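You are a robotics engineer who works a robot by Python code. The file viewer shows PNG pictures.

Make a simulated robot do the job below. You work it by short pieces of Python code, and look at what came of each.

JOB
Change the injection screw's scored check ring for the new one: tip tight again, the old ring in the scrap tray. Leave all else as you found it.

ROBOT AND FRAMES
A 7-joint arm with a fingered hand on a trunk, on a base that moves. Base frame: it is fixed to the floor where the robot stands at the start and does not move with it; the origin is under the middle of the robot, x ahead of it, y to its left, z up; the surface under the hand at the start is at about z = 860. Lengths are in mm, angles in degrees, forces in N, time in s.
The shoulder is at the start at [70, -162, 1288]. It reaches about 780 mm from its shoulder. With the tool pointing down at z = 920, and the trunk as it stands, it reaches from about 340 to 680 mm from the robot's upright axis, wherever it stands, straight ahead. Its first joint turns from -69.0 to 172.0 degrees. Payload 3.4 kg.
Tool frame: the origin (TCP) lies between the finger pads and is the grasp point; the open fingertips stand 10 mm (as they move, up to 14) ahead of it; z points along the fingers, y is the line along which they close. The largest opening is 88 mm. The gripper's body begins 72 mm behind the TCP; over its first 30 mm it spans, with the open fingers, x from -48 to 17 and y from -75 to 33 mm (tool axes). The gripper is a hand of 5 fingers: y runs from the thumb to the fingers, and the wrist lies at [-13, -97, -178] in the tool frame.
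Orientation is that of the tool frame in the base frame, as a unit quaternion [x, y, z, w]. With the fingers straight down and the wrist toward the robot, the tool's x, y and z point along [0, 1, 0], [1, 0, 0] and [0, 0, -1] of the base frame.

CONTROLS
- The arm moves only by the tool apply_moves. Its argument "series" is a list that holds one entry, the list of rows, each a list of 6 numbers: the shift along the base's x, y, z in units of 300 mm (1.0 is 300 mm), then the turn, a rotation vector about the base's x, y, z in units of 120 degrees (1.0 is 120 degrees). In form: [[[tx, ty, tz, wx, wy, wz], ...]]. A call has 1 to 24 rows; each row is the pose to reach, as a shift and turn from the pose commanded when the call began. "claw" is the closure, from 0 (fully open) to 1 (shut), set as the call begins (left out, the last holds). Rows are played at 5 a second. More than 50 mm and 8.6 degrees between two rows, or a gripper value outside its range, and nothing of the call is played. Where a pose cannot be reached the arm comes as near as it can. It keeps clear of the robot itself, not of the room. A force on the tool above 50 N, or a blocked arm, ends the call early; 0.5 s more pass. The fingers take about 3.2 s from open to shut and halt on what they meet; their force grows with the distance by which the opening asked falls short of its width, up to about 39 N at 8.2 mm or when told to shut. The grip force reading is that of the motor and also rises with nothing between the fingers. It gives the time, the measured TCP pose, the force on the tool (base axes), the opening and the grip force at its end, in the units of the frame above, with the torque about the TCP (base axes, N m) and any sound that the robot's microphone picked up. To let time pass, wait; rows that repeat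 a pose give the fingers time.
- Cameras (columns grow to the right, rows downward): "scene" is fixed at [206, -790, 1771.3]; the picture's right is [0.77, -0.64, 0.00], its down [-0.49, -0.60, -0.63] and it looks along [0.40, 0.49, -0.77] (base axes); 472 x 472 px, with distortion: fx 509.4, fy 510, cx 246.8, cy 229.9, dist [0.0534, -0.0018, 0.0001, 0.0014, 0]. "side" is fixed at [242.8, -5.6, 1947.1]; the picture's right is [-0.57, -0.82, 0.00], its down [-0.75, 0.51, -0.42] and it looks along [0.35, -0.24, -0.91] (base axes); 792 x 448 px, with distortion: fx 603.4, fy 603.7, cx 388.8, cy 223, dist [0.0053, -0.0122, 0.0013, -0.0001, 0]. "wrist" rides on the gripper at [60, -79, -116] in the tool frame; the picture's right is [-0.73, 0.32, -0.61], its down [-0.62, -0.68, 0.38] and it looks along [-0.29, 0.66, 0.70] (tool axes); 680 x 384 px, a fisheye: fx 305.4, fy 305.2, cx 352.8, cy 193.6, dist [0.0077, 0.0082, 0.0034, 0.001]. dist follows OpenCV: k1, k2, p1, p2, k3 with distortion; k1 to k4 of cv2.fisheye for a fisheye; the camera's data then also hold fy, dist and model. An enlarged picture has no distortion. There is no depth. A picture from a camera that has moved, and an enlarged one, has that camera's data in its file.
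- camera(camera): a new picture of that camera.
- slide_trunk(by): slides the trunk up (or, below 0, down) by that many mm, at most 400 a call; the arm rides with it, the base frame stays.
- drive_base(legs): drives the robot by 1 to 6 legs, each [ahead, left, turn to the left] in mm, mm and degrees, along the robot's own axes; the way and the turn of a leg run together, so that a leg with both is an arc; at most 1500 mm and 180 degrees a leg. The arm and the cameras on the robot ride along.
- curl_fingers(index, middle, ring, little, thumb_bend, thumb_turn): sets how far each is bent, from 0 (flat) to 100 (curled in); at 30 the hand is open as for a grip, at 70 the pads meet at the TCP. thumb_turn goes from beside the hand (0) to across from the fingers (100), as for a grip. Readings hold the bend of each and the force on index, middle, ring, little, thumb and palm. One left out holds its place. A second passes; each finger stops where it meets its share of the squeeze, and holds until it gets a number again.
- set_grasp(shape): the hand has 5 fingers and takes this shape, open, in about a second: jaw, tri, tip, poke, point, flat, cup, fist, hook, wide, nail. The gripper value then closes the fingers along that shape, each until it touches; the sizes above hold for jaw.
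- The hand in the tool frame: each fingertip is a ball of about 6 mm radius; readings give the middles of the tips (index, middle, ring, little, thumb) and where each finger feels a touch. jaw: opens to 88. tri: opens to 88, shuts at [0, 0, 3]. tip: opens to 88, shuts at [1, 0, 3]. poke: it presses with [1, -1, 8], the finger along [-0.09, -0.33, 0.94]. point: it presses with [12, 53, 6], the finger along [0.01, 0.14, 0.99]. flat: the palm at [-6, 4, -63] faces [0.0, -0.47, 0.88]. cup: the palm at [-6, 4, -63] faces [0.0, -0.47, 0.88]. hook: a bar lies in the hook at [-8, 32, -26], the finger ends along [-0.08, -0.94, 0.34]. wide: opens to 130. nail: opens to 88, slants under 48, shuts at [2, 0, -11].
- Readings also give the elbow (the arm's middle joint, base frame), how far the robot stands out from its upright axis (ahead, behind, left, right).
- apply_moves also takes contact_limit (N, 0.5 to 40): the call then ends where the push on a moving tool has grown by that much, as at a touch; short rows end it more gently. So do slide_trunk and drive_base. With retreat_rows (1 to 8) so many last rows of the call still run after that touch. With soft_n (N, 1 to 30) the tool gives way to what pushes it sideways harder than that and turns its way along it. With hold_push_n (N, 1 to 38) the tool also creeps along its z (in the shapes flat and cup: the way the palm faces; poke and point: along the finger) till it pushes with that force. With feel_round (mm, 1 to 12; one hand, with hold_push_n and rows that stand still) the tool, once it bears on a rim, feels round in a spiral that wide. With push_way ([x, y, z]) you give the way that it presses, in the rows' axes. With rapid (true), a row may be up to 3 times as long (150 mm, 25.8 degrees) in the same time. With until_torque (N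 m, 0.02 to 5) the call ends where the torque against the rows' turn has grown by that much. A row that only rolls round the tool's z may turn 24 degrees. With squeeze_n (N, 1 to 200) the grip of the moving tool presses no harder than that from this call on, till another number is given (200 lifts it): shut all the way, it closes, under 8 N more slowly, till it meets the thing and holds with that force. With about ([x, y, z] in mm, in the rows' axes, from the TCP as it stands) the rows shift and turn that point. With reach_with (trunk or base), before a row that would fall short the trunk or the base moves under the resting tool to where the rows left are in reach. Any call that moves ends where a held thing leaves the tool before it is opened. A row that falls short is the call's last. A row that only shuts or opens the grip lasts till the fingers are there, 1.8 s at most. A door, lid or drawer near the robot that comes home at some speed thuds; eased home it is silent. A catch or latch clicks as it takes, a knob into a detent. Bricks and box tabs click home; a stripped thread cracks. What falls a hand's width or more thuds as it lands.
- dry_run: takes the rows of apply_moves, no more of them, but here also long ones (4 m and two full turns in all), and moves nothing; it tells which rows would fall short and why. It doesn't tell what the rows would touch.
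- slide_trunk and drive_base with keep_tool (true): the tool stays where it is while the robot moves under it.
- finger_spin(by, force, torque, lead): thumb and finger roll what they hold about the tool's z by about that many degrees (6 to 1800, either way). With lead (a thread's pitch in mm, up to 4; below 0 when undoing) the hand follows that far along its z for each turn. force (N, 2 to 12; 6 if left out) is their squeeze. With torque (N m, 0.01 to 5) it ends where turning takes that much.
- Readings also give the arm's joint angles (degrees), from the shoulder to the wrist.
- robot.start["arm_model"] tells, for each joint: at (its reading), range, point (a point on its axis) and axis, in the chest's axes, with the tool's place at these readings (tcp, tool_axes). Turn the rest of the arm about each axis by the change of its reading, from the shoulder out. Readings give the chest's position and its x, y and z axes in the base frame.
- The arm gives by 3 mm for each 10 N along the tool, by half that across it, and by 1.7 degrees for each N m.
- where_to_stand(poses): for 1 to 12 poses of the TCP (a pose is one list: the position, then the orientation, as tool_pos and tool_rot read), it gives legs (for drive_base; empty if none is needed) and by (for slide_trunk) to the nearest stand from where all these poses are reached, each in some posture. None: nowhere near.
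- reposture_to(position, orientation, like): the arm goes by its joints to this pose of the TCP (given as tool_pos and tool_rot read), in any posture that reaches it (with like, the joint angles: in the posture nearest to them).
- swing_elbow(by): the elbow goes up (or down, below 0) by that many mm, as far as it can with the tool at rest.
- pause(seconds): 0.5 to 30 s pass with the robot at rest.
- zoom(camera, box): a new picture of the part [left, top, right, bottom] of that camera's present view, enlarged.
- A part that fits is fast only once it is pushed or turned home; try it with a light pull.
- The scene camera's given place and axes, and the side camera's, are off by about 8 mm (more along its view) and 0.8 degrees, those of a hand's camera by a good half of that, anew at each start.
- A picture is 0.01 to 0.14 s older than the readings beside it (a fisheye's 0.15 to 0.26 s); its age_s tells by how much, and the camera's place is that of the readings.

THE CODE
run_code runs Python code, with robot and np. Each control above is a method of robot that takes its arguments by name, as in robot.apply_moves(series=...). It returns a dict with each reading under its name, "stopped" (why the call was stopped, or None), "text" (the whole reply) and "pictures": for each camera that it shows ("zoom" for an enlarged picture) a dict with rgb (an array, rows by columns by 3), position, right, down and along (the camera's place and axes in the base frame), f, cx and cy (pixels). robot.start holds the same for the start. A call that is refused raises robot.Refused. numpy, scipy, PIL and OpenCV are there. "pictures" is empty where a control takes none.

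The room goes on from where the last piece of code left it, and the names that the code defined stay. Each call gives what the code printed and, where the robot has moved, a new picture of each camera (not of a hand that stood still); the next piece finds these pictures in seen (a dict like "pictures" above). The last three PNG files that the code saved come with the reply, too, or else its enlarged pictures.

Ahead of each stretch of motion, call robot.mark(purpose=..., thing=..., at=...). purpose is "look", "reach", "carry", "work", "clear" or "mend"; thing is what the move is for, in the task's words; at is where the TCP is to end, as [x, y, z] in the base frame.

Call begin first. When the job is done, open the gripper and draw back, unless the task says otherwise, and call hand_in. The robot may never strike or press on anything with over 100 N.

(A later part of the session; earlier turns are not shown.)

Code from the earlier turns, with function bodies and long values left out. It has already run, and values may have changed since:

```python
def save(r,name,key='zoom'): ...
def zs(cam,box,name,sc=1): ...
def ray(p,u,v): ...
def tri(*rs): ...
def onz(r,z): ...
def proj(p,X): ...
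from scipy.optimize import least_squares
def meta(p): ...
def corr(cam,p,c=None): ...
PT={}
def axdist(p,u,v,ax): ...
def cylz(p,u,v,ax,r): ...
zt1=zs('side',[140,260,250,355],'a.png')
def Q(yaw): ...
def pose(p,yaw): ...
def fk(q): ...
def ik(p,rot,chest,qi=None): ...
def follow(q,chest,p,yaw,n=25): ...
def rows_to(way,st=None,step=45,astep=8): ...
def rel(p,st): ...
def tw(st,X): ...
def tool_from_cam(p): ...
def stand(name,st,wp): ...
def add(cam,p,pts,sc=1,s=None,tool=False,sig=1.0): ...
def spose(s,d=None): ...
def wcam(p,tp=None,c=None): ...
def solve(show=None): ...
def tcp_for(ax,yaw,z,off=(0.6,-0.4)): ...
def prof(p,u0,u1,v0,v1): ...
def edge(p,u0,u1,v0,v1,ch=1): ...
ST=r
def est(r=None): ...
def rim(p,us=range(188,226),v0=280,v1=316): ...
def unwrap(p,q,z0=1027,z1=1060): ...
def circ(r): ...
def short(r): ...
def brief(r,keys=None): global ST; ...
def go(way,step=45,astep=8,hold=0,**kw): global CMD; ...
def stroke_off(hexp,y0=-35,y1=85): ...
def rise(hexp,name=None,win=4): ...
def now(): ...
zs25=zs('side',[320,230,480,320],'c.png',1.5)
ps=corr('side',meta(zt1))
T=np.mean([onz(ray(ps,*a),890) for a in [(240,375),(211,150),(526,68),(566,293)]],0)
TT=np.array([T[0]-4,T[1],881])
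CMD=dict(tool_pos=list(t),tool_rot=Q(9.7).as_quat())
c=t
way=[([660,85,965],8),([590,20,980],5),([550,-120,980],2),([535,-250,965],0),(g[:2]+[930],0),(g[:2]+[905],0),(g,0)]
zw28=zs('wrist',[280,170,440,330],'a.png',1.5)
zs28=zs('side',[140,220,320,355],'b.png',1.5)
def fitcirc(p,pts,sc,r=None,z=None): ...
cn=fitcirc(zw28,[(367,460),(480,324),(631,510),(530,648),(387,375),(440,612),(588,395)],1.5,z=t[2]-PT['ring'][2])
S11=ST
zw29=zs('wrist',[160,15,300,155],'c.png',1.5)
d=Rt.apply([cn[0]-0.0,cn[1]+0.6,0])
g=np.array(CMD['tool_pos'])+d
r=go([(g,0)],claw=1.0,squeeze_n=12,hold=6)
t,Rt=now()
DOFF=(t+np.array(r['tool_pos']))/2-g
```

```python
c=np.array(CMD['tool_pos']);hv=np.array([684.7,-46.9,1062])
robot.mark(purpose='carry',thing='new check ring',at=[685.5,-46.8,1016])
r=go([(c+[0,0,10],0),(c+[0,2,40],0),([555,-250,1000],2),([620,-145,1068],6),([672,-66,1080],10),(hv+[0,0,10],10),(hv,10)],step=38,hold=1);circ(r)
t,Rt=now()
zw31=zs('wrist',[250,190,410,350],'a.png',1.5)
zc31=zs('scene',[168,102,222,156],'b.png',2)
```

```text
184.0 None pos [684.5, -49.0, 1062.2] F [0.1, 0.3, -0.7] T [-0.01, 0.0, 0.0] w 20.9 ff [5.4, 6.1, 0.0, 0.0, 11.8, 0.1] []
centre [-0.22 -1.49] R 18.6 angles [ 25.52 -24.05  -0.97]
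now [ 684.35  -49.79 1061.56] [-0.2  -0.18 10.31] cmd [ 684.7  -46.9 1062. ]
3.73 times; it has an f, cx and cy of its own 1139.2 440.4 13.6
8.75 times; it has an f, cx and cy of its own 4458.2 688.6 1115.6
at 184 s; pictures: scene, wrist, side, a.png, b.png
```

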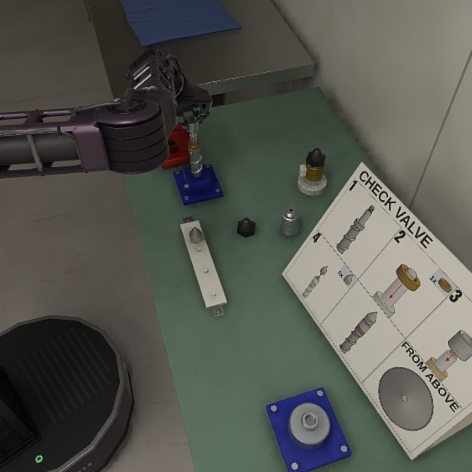

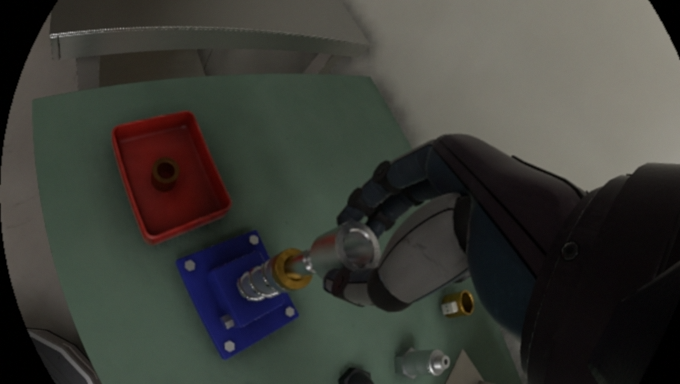

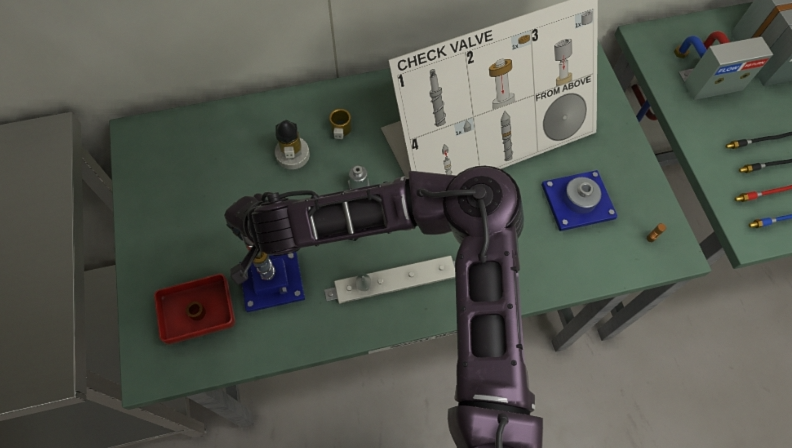

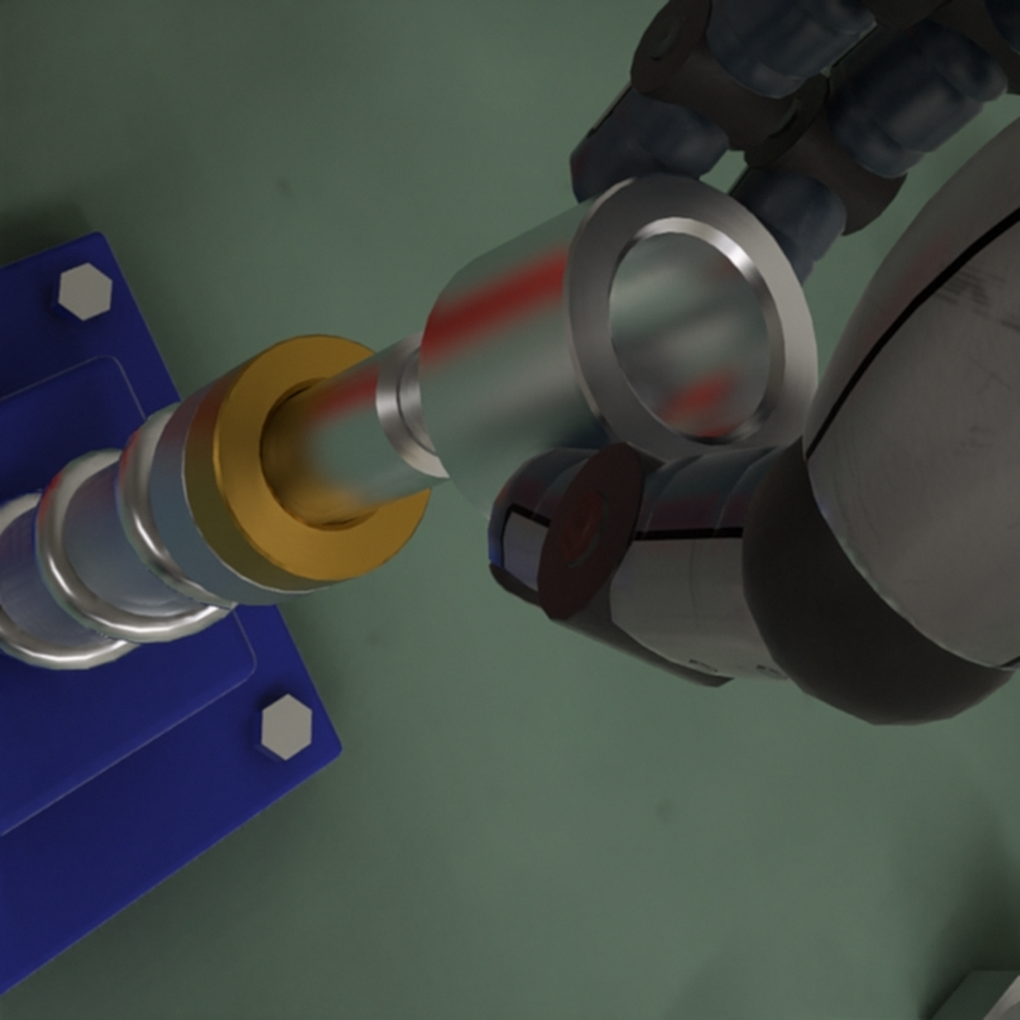

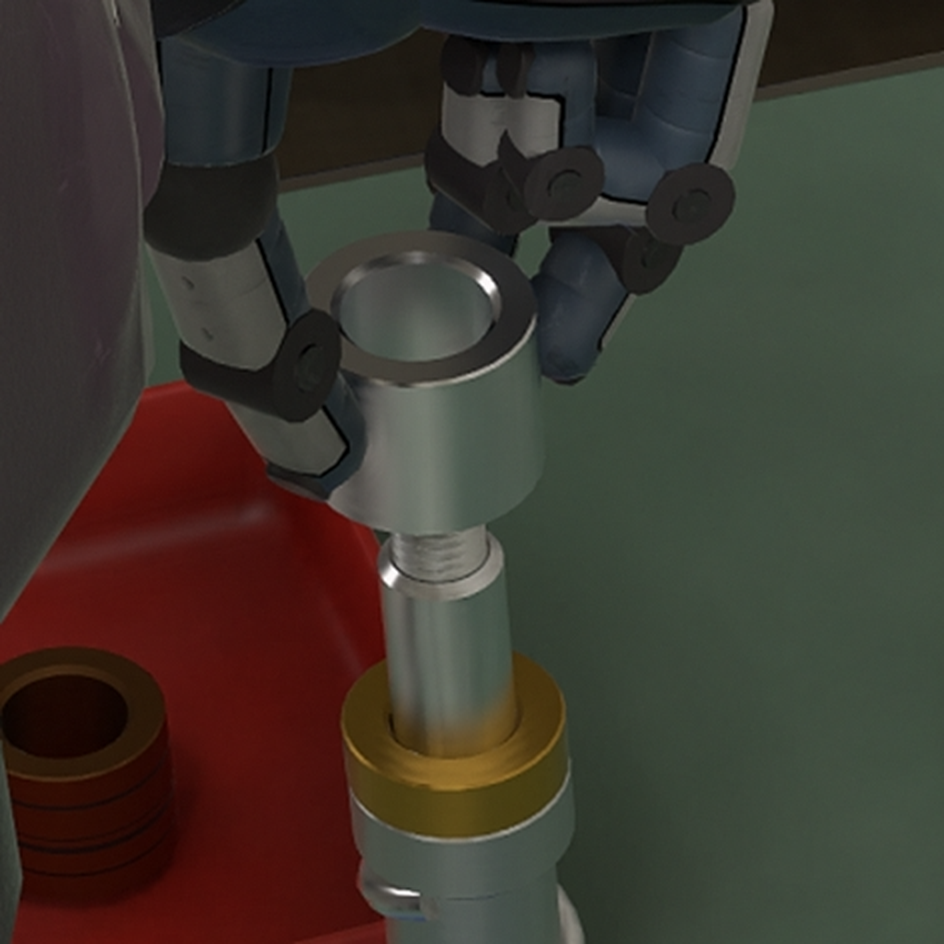

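```python
S12=ST;stand('S12',S12,zw31)
add('wrist',zw31,dict(b1=(86,291),b2=(287,727)),1.5,'S12')
add('wrist',zw29,dict(r0=(268,195),p1=(478,404),p2=(796,865),tip=(767,367)),1.5,'S11')
add('wrist',zw28,dict(p3=(256,274)),1.5,'S11')
add('side',zs25,dict(tip=(318,346)),1.5)
add('side',zs28,dict(stud=(711,124)),1.5)
solve(['stud','tip'])
qw=wcam(zw31,spose('S12'));qc=corr('scene',meta(zc31))
def fit3(sets,x0):
    rs=[ray(q,(u+.5)/sc-.5,(v+.5)/sc-.5) for q,sc,pts in sets for u,v in pts]
    s=least_squares(lambda x:[np.linalg.norm((o+d*(x[2]-o[2])/d[2])[:2]-x[:2])-x[3] for o,d in rs],x0);print(s.x,np.round(s.fun,1));return s.x
top=fit3([(qw,1.5,[(609,305),(675,217),(783,350),(715,444),(632,240),(755,272),(640,397)]),(qc,2,[(333,303),(417,250),(501,305),(420,361),(360,265),(477,266)])],[685,-47,1068,10])
seat=fit3([(qw,1.5,[(216,455),(320,336),(329,580),(429,495),(245,375),(255,548),(400,555)]),(qc,2,[(342,722),(564,716),(455,786),(380,772),(530,768)])],[685,-47,1000,14])
bot=fit3([(qw,1.5,[(419,375),(432,312),(462,268),(440,455),(480,513)]),(qc,2,[(430,533),(360,520),(500,515),(541,465)])],[685,-47,1045,14])
print(spose('S12')[0])
```

```text
S12 [-0.15 -0.79 -0.64]
cost 50.410773360317656 358
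{'scene': array([ 5.93,  2.24, -1.82, -0.05,  0.51, -0.58]), 'side': array([ 0.26, -0.64, -3.54,  0.25,  0.24, -0.05]), 'wrist': array([ -0.6 ,  -1.14, -10.31,   0.36,  -0.04,   0.28])}
{'S0': array([ 0.61,  0.09, -0.24, -0.01,  0.  ,  0.01]), 'S1': array([-0.49, -0.18,  0.18, -0.08,  0.01, -0.02]), 'S2': array([ 0.53, -0.38, -0.41, -0.01, -0.04, -0.  ]), 'S3': array([0.07, 0.47, 0.8 , 0.02, 0.01, 0.03]), 'S5': array([0.08, 0.19, 0.1 , 0.09, 0.04, 0.01]), 'S7': array([ 0.32, -1.06, -0.25, -0.04, -0.02,  0.  ]), 'S8': array([-1.15,  1.09,  0.54, -0.01,  0.  ,  0.05]), 'S9': array([ 0.23,  0.6 , -0.  ,  0.  , -0.  , -0.  ]), 'S10': array([-0.17, -0.1 , -0.45, -0.01, -0.02, -0.01]), 'S11': array([ 0.18, -0.71, -0.06,  0.07, -0.02, -0.06]), 'S12': array([-0.26,  0.06, -0.23,  0.01,  0.02, -0.01])}
stud [ 685.7   -46.75 1039.75] [0.44 0.38 0.62]
tip [ 580.18 -186.01  912.  ] [0.62 0.4  0.77]
[ 683.77  -49.56 1068.6    10.32] [-0.3  0.3 -0.2  0.  -0.1 -0.4 -0.4  0.   0.2  0.   0.6  0.3 -0.1]
[685.64 -46.78 999.69  14.34] [ 0.1  0.1 -0.1 -0.3 -0.2  0.1  0.2  0.1 -0.  -0.4 -0.   0.4]
[ 683.68  -49.06 1044.49   14.6 ] [-0.1 -0.1  0.3 -0.2  0.3  0.1 -0.2  0.2 -0.2]
[ 684.17  -49.34 1061.65]
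at 184 s; pictures: none, as the robot has not moved
```

```python
c=np.array(CMD['tool_pos'])+[1.95,2.45,0]
r=go([(c+[0,0,-1.5],10),(c+[0,0,-40],10),(c+[0,0,-42.5],10),(c+[0,0,-45],10),(c+[0,0,-47],10),(c+[0,0,-49],10)],step=4,contact_limit=2.5);circ(r)
t,Rt=now()
zw32=zs('wrist',[280,170,440,330],'a.png',1.5)
zc32=zs('scene',[168,112,222,166],'b.png',2)
```

```text
186.7 stopped in row 11: the force on the tool changed by as much as was asked; the commanded pose now lies on the row's line, as far along as the tool got pos [686.5, -43.7, 1029.1] F [-0.7, -3.5, -1.4] T [0.02, -0.02, 0.01] w 19.5 ff [5.1, 6.3, 0.0, 0.0, 11.8, 0.1] []
["stopped in row 11: the force on the tool changed by as much as was asked; the commanded pose now lies on the row's line, as far along as the tool got"]
centre [-1.89 -1.8 ] R 18.4 angles [ 33.23 -19.06  -6.2 ]
now [ 687.37  -43.3  1028.29] [-0.04 -0.18 10.29] cmd [ 686.5  -43.7 1029.1]
3.87 times; it has an f, cx and cy of its own 1182.6 307.9 95.8
8.75 times; it has an f, cx and cy of its own 4458.2 688.6 1028.7
at 187 s; pictures: scene, wrist, side, a.png, b.png
```

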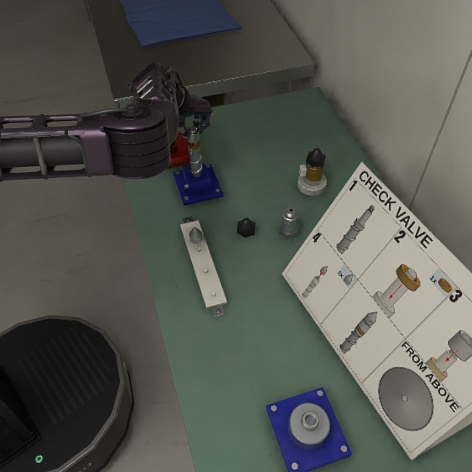

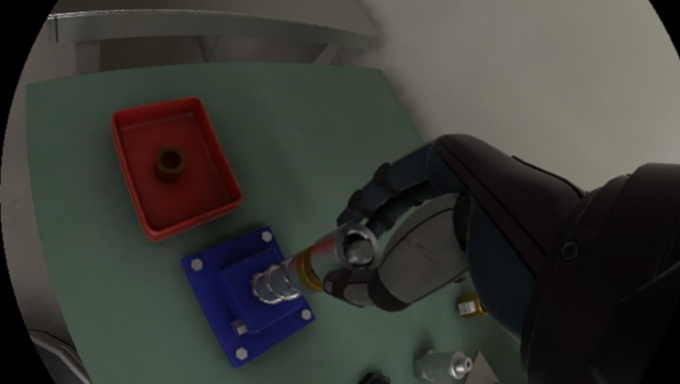

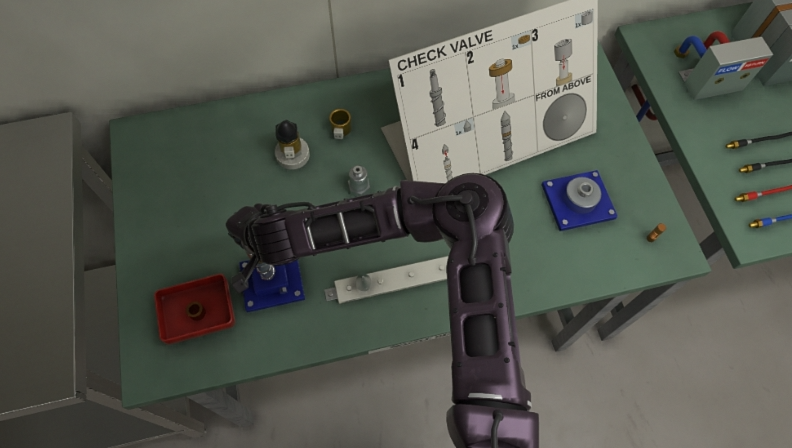

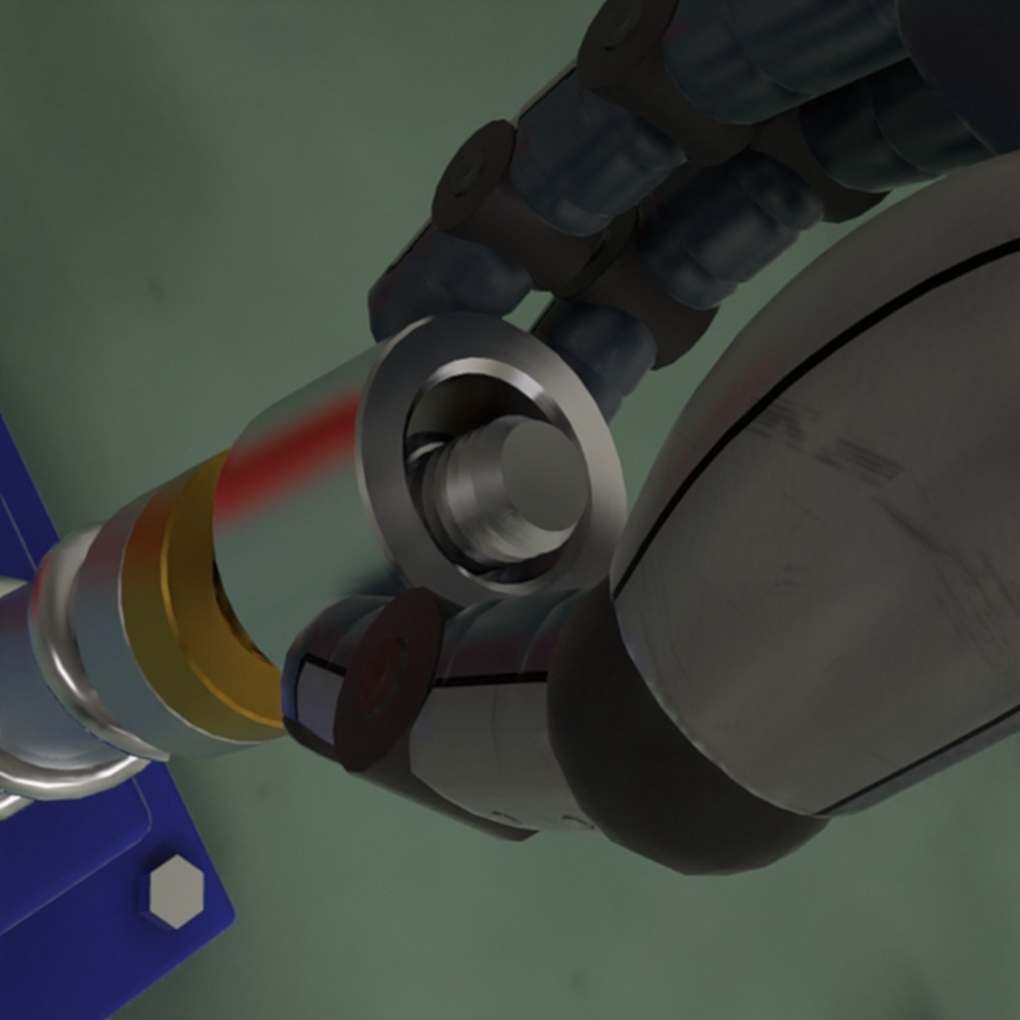

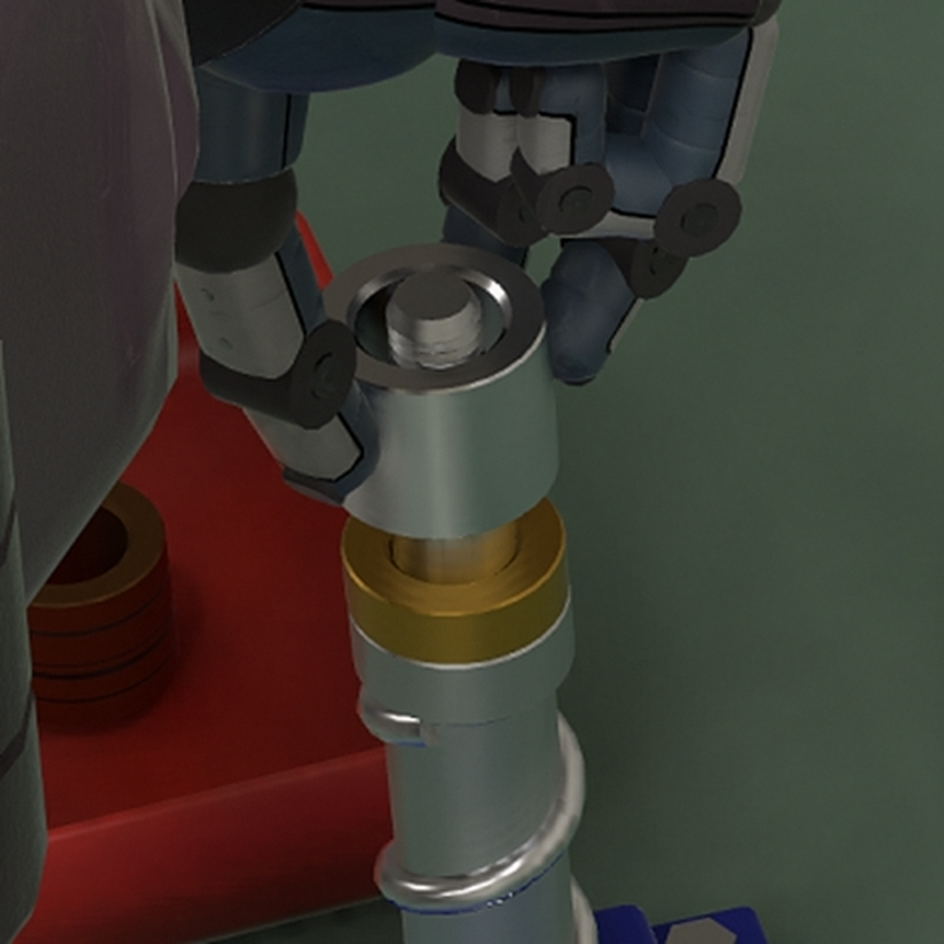

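```python
CMD=dict(tool_pos=[686.9,-43.5,1028.7],tool_rot=Q(10).as_quat());c=np.array(CMD['tool_pos'])+[-0.6,-3.2,0]
r=go([(c+[0,0,-3],10),(c+[0,0,-7],10)])
r=go([(c+[0,0,-17],10)],step=2,contact_limit=3);circ(r)
t,Rt=now()
zc33=zs('scene',[168,112,222,166],'b.png',2)
```

```text
187.6 None pos [686.7, -46.2, 1021.9] F [0.2, -0.5, -1.0] T [0.0, -0.01, -0.01] w 19.6 ff [6.3, 5.9, 0.0, 0.0, 11.6, 0.0] []
189.2 stopped in row 5: the force on the tool changed by as much as was asked; the commanded pose now lies on the row's line, as far along as the tool got pos [686.0, -49.1, 1017.1] F [0.2, 0.3, -0.7] T [0.0, 0.02, 0.01] w 19.8 ff [6.5, 6.2, 0.0, 0.0, 11.6, 0.0] []
["stopped in row 5: the force on the tool changed by as much as was asked; the commanded pose now lies on the row's line, as far along as the tool got"]
centre [-0.65 -1.73] R 18.2 angles [ 25.97 -25.24  -0.8 ]
now [ 686.86  -48.92 1016.33] [-0.1  -0.16 10.29] cmd [ 686.   -49.1 1017.1]
8.75 times; it has an f, cx and cy of its own 4458.2 688.6 1028.7
at 189 s; pictures: scene, wrist, side, b.png
```

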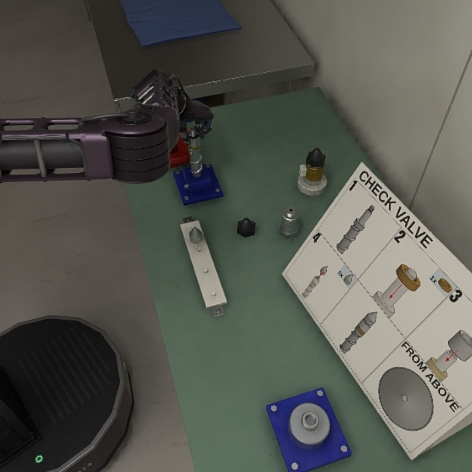

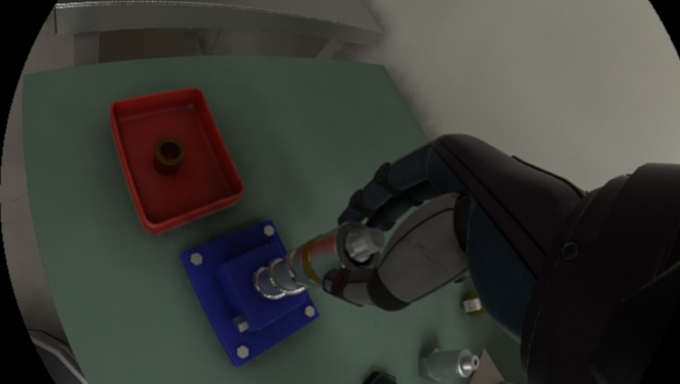

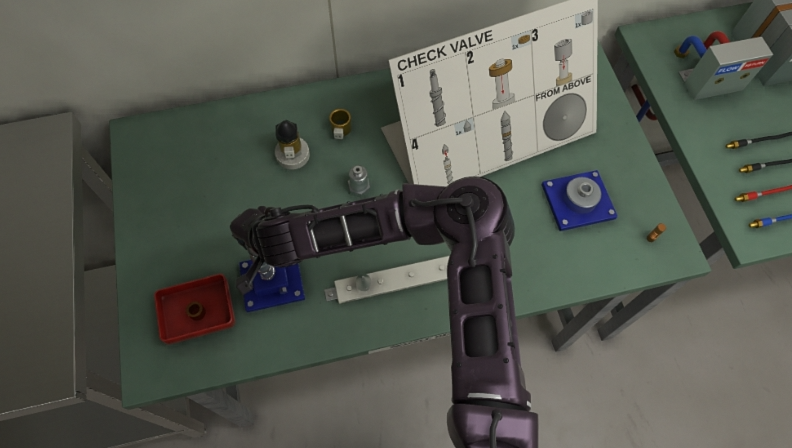

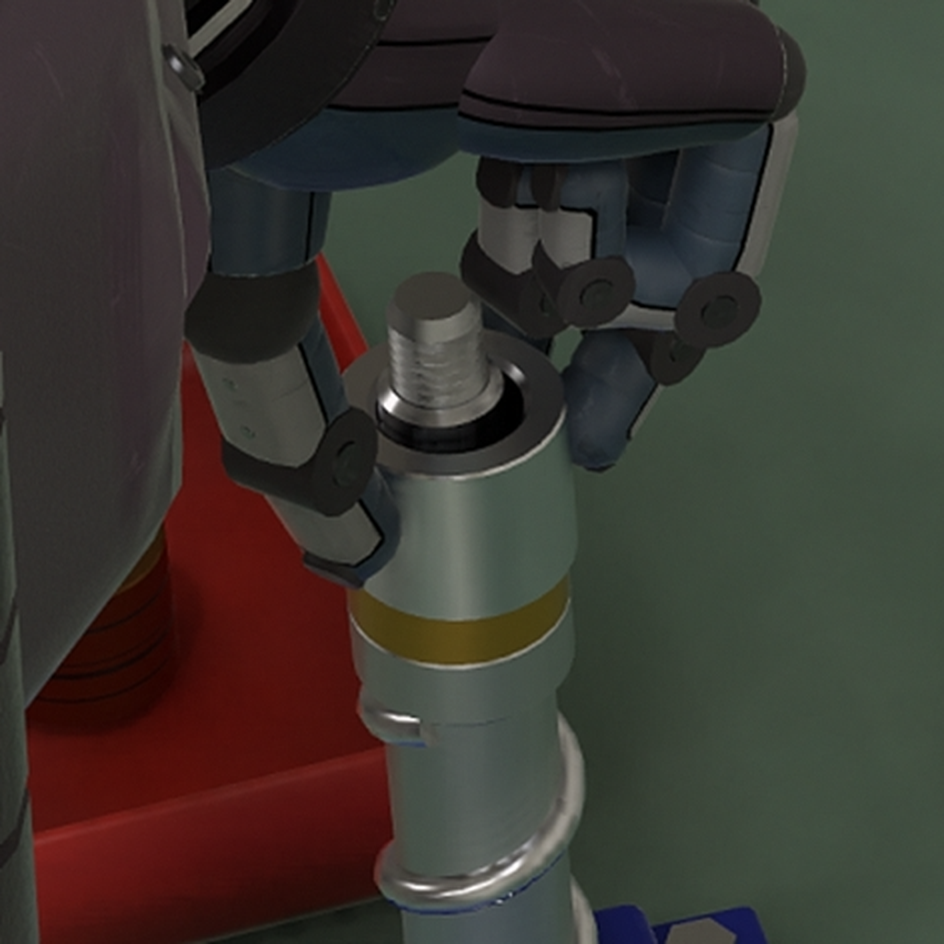

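```python
CMD=dict(tool_pos=[686.4,-48.8,1016.7],tool_rot=Q(10).as_quat());c=np.array(CMD['tool_pos'])
g=tcp_for(PT['tip'],10,883.2,(0,-0.6))
robot.mark(purpose='clear',thing='new check ring',at=[686,-48,1062])
r=go([(c+[-.5,1,0],10),(c+[-.5,1,0],10),(c+[-.5,1,12],10),(c+[-.5,1,46],10)],claw=0.45,step=25)
robot.mark(purpose='reach',thing='screw tip',at=g)
r=go([([665,-75,1070],10),([620,-135,1050],10),([586,-180,985],10),(g[:2]+[940],10),(g[:2]+[900],10),(g,10)],step=38,hold=1)
t,Rt=now()
zw34=zs('wrist',[280,170,440,330],'a.png',1.5)
zc34=zs('scene',[168,112,222,166],'b.png',2)
```

```text
190.6 None pos [684.6, -46.4, 1063.1] F [-0.3, 0.3, -0.1] T [0.03, -0.03, 0.01] w 48.4 ff [0.1, 0.0, 0.0, 0.0, 0.0, 0.0] []
194.1 None pos [580.6, -183.2, 885.4] F [0.6, -0.4, 0.9] T [0.01, 0.03, 0.01] w 48.4 ff [0.0, 0.0, 0.0, 0.0, 0.0, 0.0] []
now [ 580.24 -183.33  883.08] [-0.11 -0.12 10.24] cmd [ 580.77 -185.9   883.2 ]
3.87 times; it has an f, cx and cy of its own 1182.6 307.9 95.8
8.75 times; it has an f, cx and cy of its own 4458.2 688.6 1028.7
at 194 s; pictures: scene, wrist, side, a.png, b.png
```

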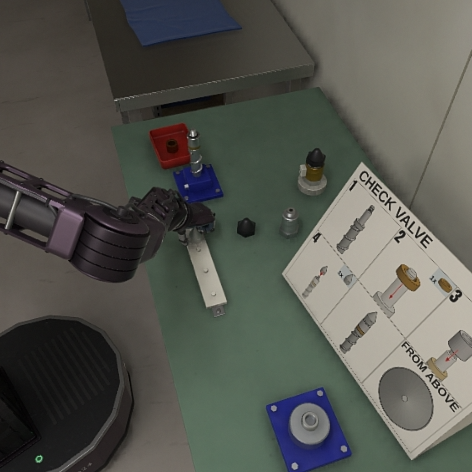

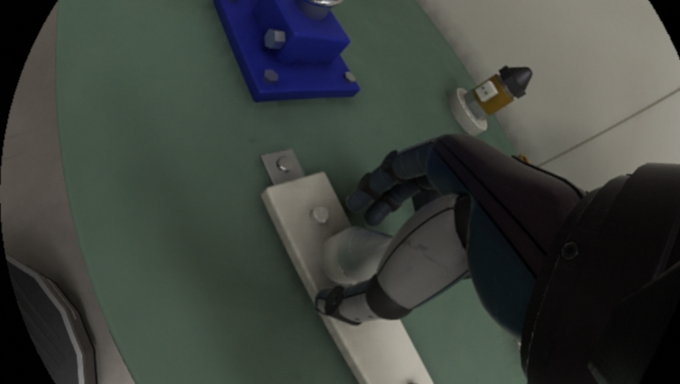

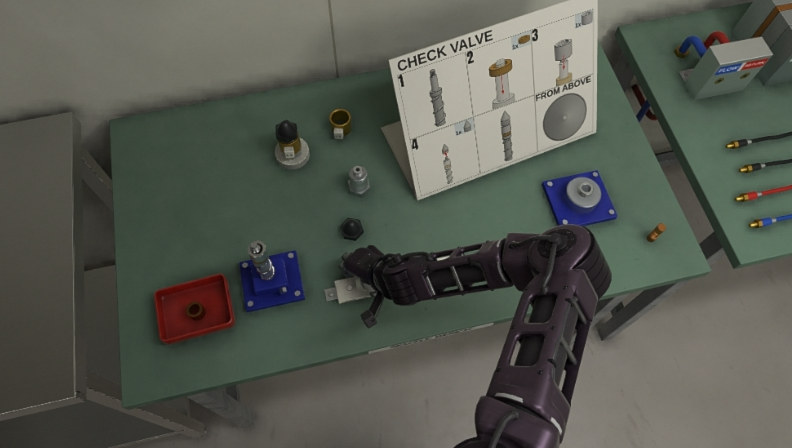

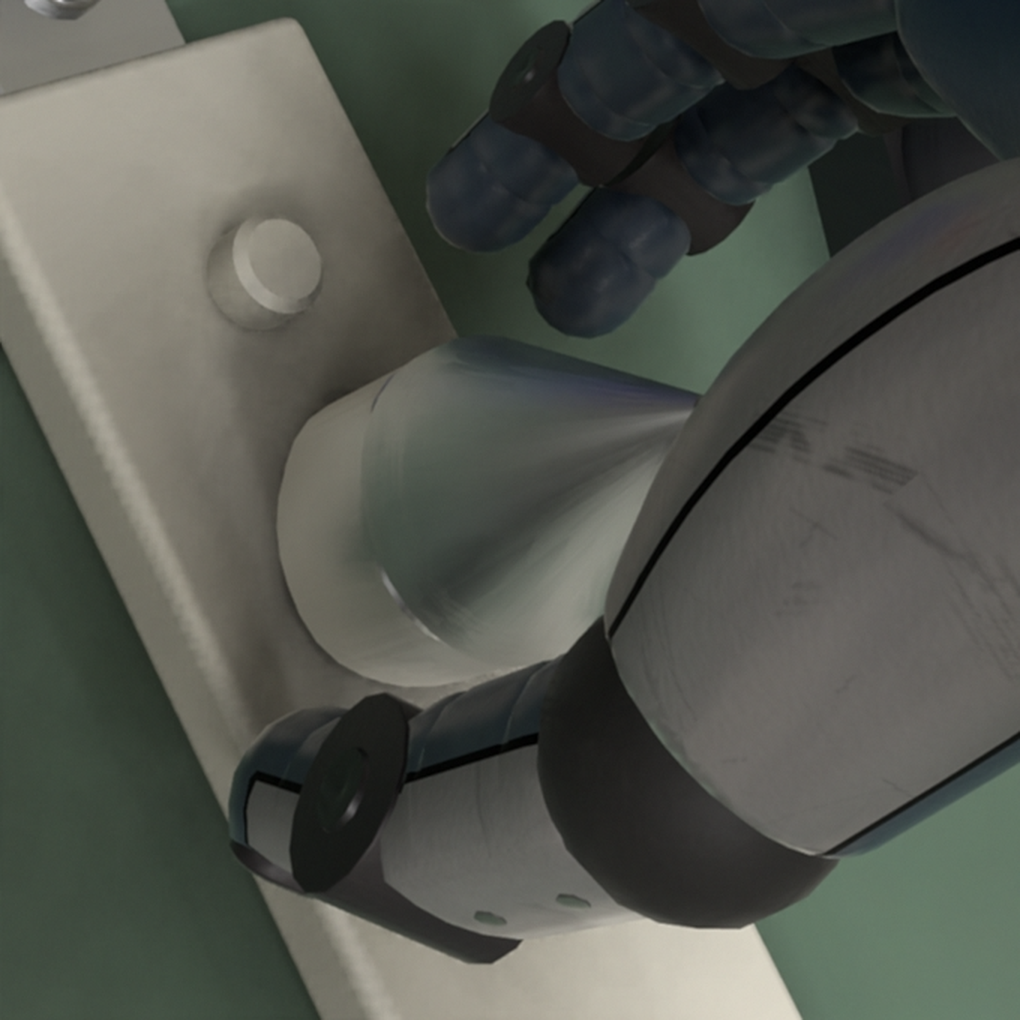

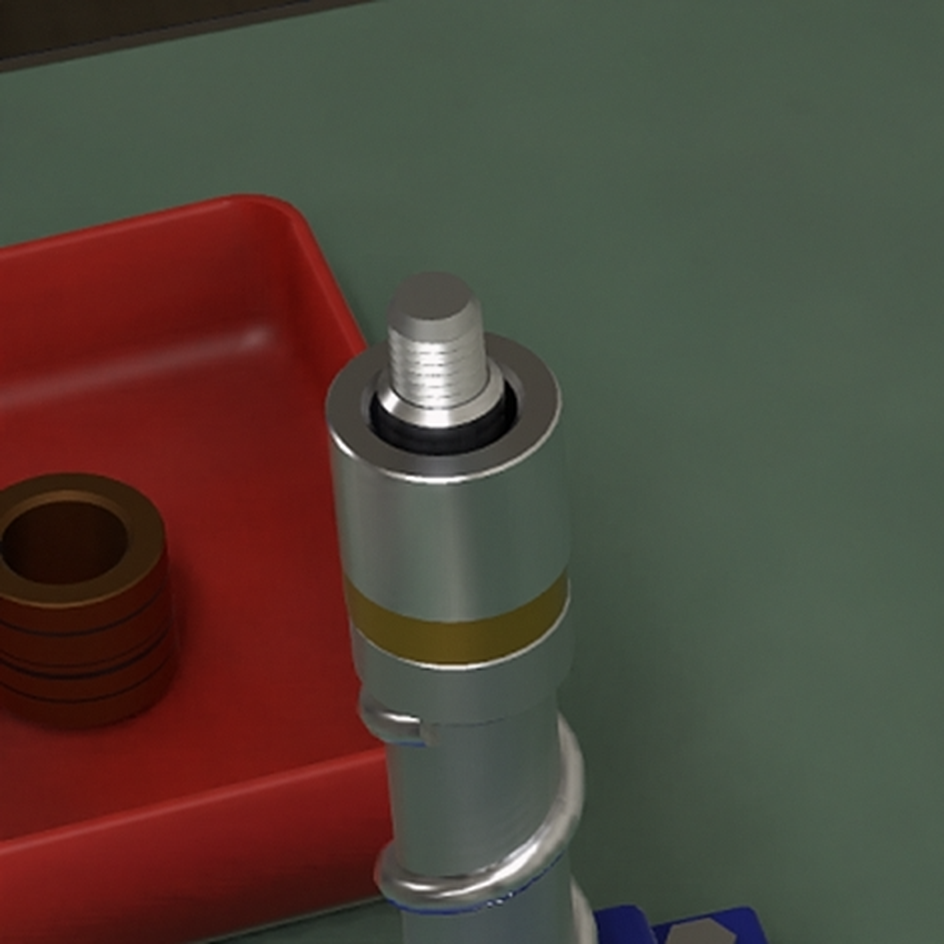

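```python
cn=fitcirc(zw34,[(277,520),(287,590),(330,657),(400,685),(291,448),(315,412)],1.5,z=t[2]-871)
g=np.array(CMD['tool_pos'])+[0.5,-1.6,0.2]
r=go([(g,10)],claw=1.0,squeeze_n=12,hold=6);circ(r)
t,Rt=now()
zw35=zs('wrist',[280,170,440,330],'c.png',1.5)
if r['grip_width']>17 and min(np.array(r['finger forces'])[[0,1,4]])>2:
    c=np.array(CMD['tool_pos']);hv=np.array([685.3,-46.3,1057])
    robot.mark(purpose='carry',thing='screw tip',at=[685.5,-46.5,1046])
    r=go([(c+[0,0,10],10),(c+[0,2,45],12),([598,-165,1010],35),([640,-105,1066],60),([676,-58,1074],80),(hv+[0,0,9],85),(hv,85)],step=36,hold=1);circ(r)
    t,Rt=now();print(r['joint angles'])
    zw36=zs('wrist',[250,190,410,350],'a.png',1.5)
    zs36=zs('side',[220,210,290,280],'b.png',1.5)
```

```text
circle [-3.21 -0.47 14.13] [-0.4  0.1  0.4 -0.3 -0.1  0.2]
196.0 None pos [580.7, -183.5, 883.3] F [0.1, -0.02, 0.07] T [-0.02, -0.01, -0.02] w 21.8 ff [2.4, 3.2, 0.0, 0.1, 5.6, 0.0] []
centre [-1.12 -3.62] R 18.5 angles [ 27.01 -18.15  -5.02]
now [ 580.61 -184.65  883.52] [-0.1  -0.23 10.32] cmd [ 581.27 -187.5   883.4 ]
3.87 times; it has an f, cx and cy of its own 1182.6 307.9 95.8
200.1 None pos [682.7, -45.0, 1057.9] F [0.1, -1.1, -0.7] T [0.01, -0.01, 0.0] w 19.3 ff [5.4, 6.6, 0.0, 0.0, 11.1, 0.0] []
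centre [-0.69 -3.13] R 17.9 angles [ 30.96 -22.38  -1.27]
now [ 682.65  -46.02 1058.44] [-0.11  0.06 84.92] cmd [ 685.3  -46.3 1057. ]
[91.0, 37.0, -102.9, 70.4, 128.5, -58.8, -64.9]
3.73 times; it has an f, cx and cy of its own 1139.2 440.4 13.6
6.39 times; it has an f, cx and cy of its own 3854.5 1250.5 83.3
at 200 s; pictures: scene, wrist, side, c.png, a.png, b.png
```

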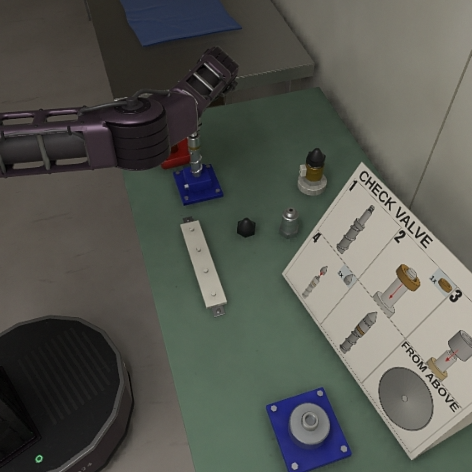

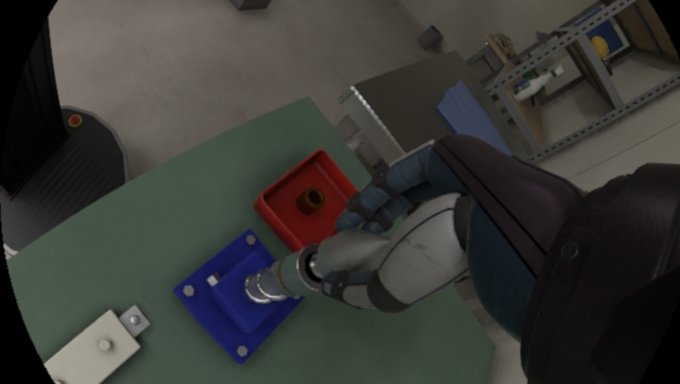

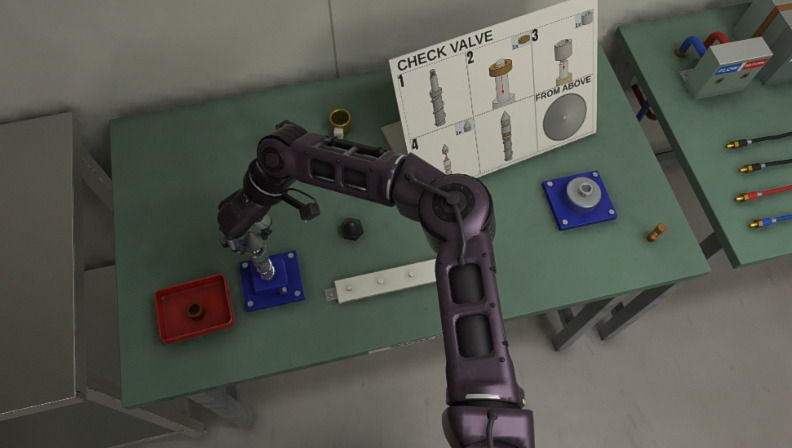

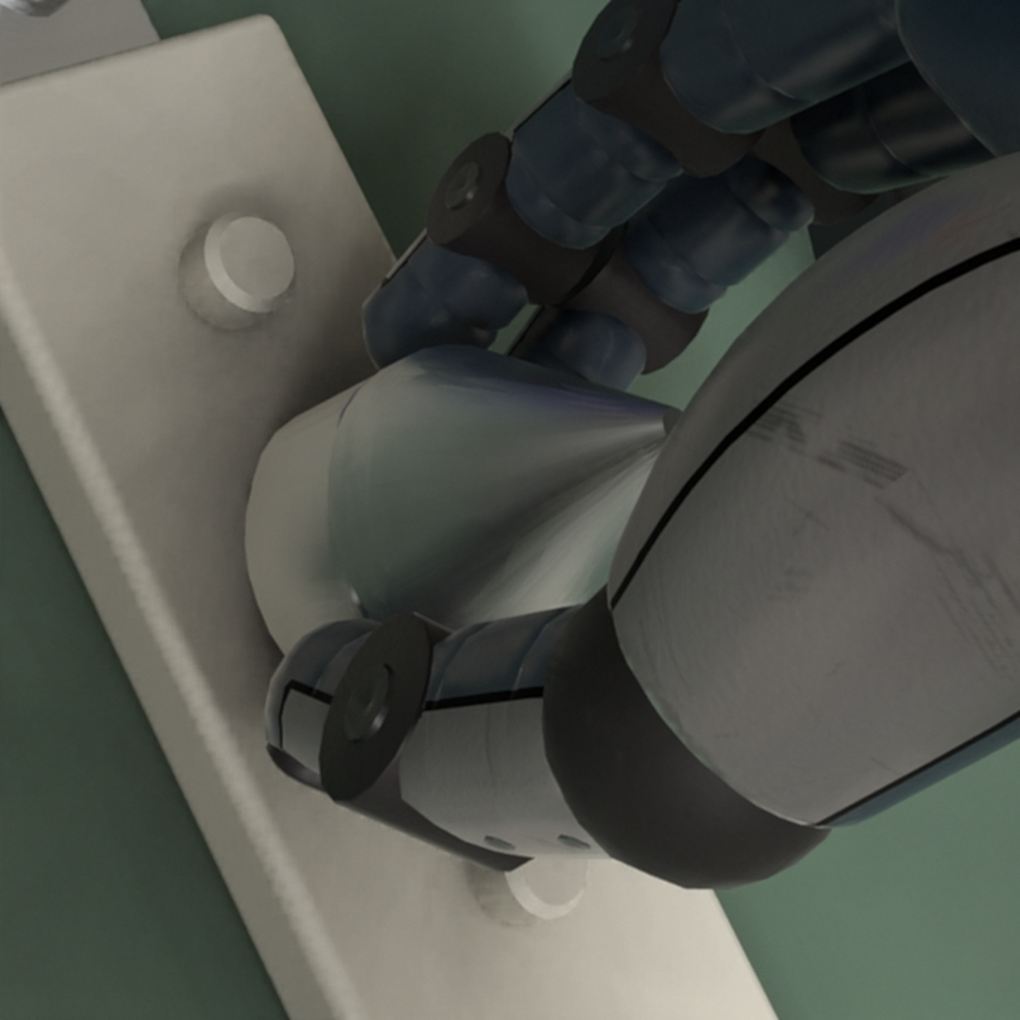

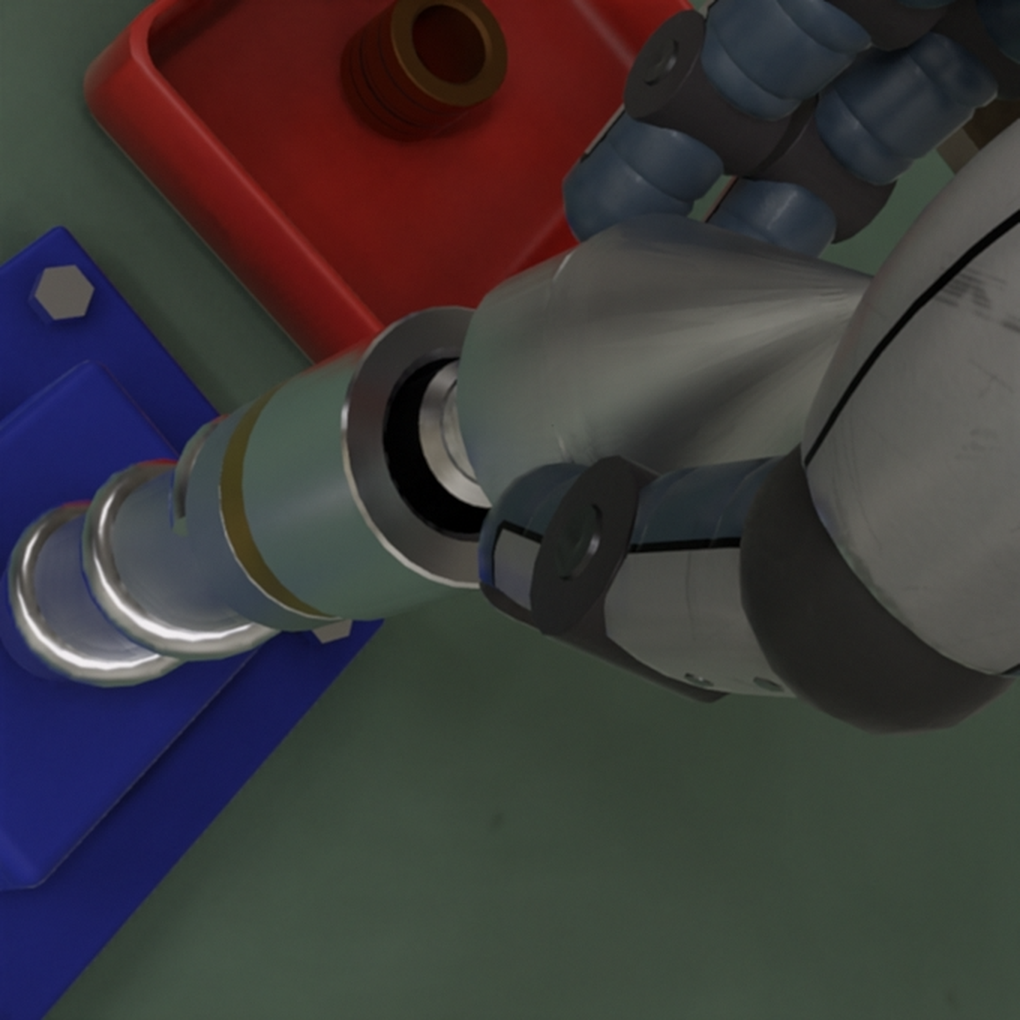

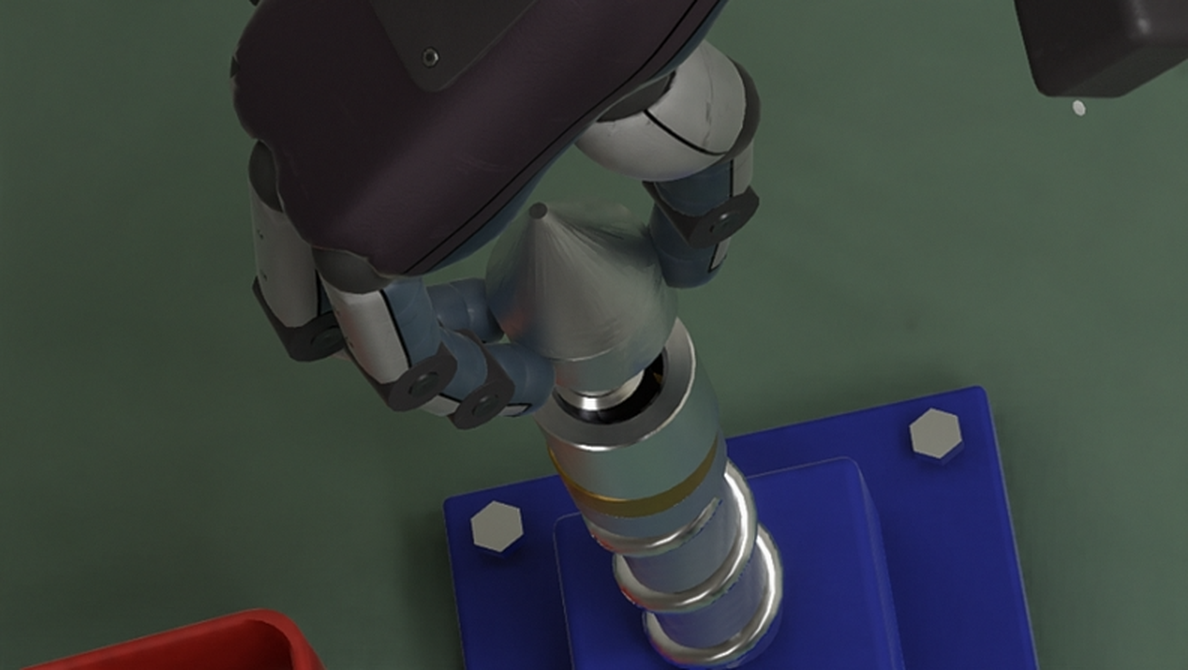

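```python
S13=ST;stand('S13',S13,zw36)
zw37=zs('wrist',[170,225,310,365],'a.png',1.5)
zc37=zs('scene',[168,102,222,156],'b.png',2)
zs37=zs('side',[235,225,275,260],'c.png',1.5)
```

```text
S13 [-0.05 -1.02  0.54]
3.54 times; it has an f, cx and cy of its own 1081.8 833.1 -107.5
8.75 times; it has an f, cx and cy of its own 4458.2 688.6 1115.6
12.78 times; it has an f, cx and cy of its own 7709.1 2104.5 -25.1
at 200 s; pictures: a.png, b.png, c.png
```

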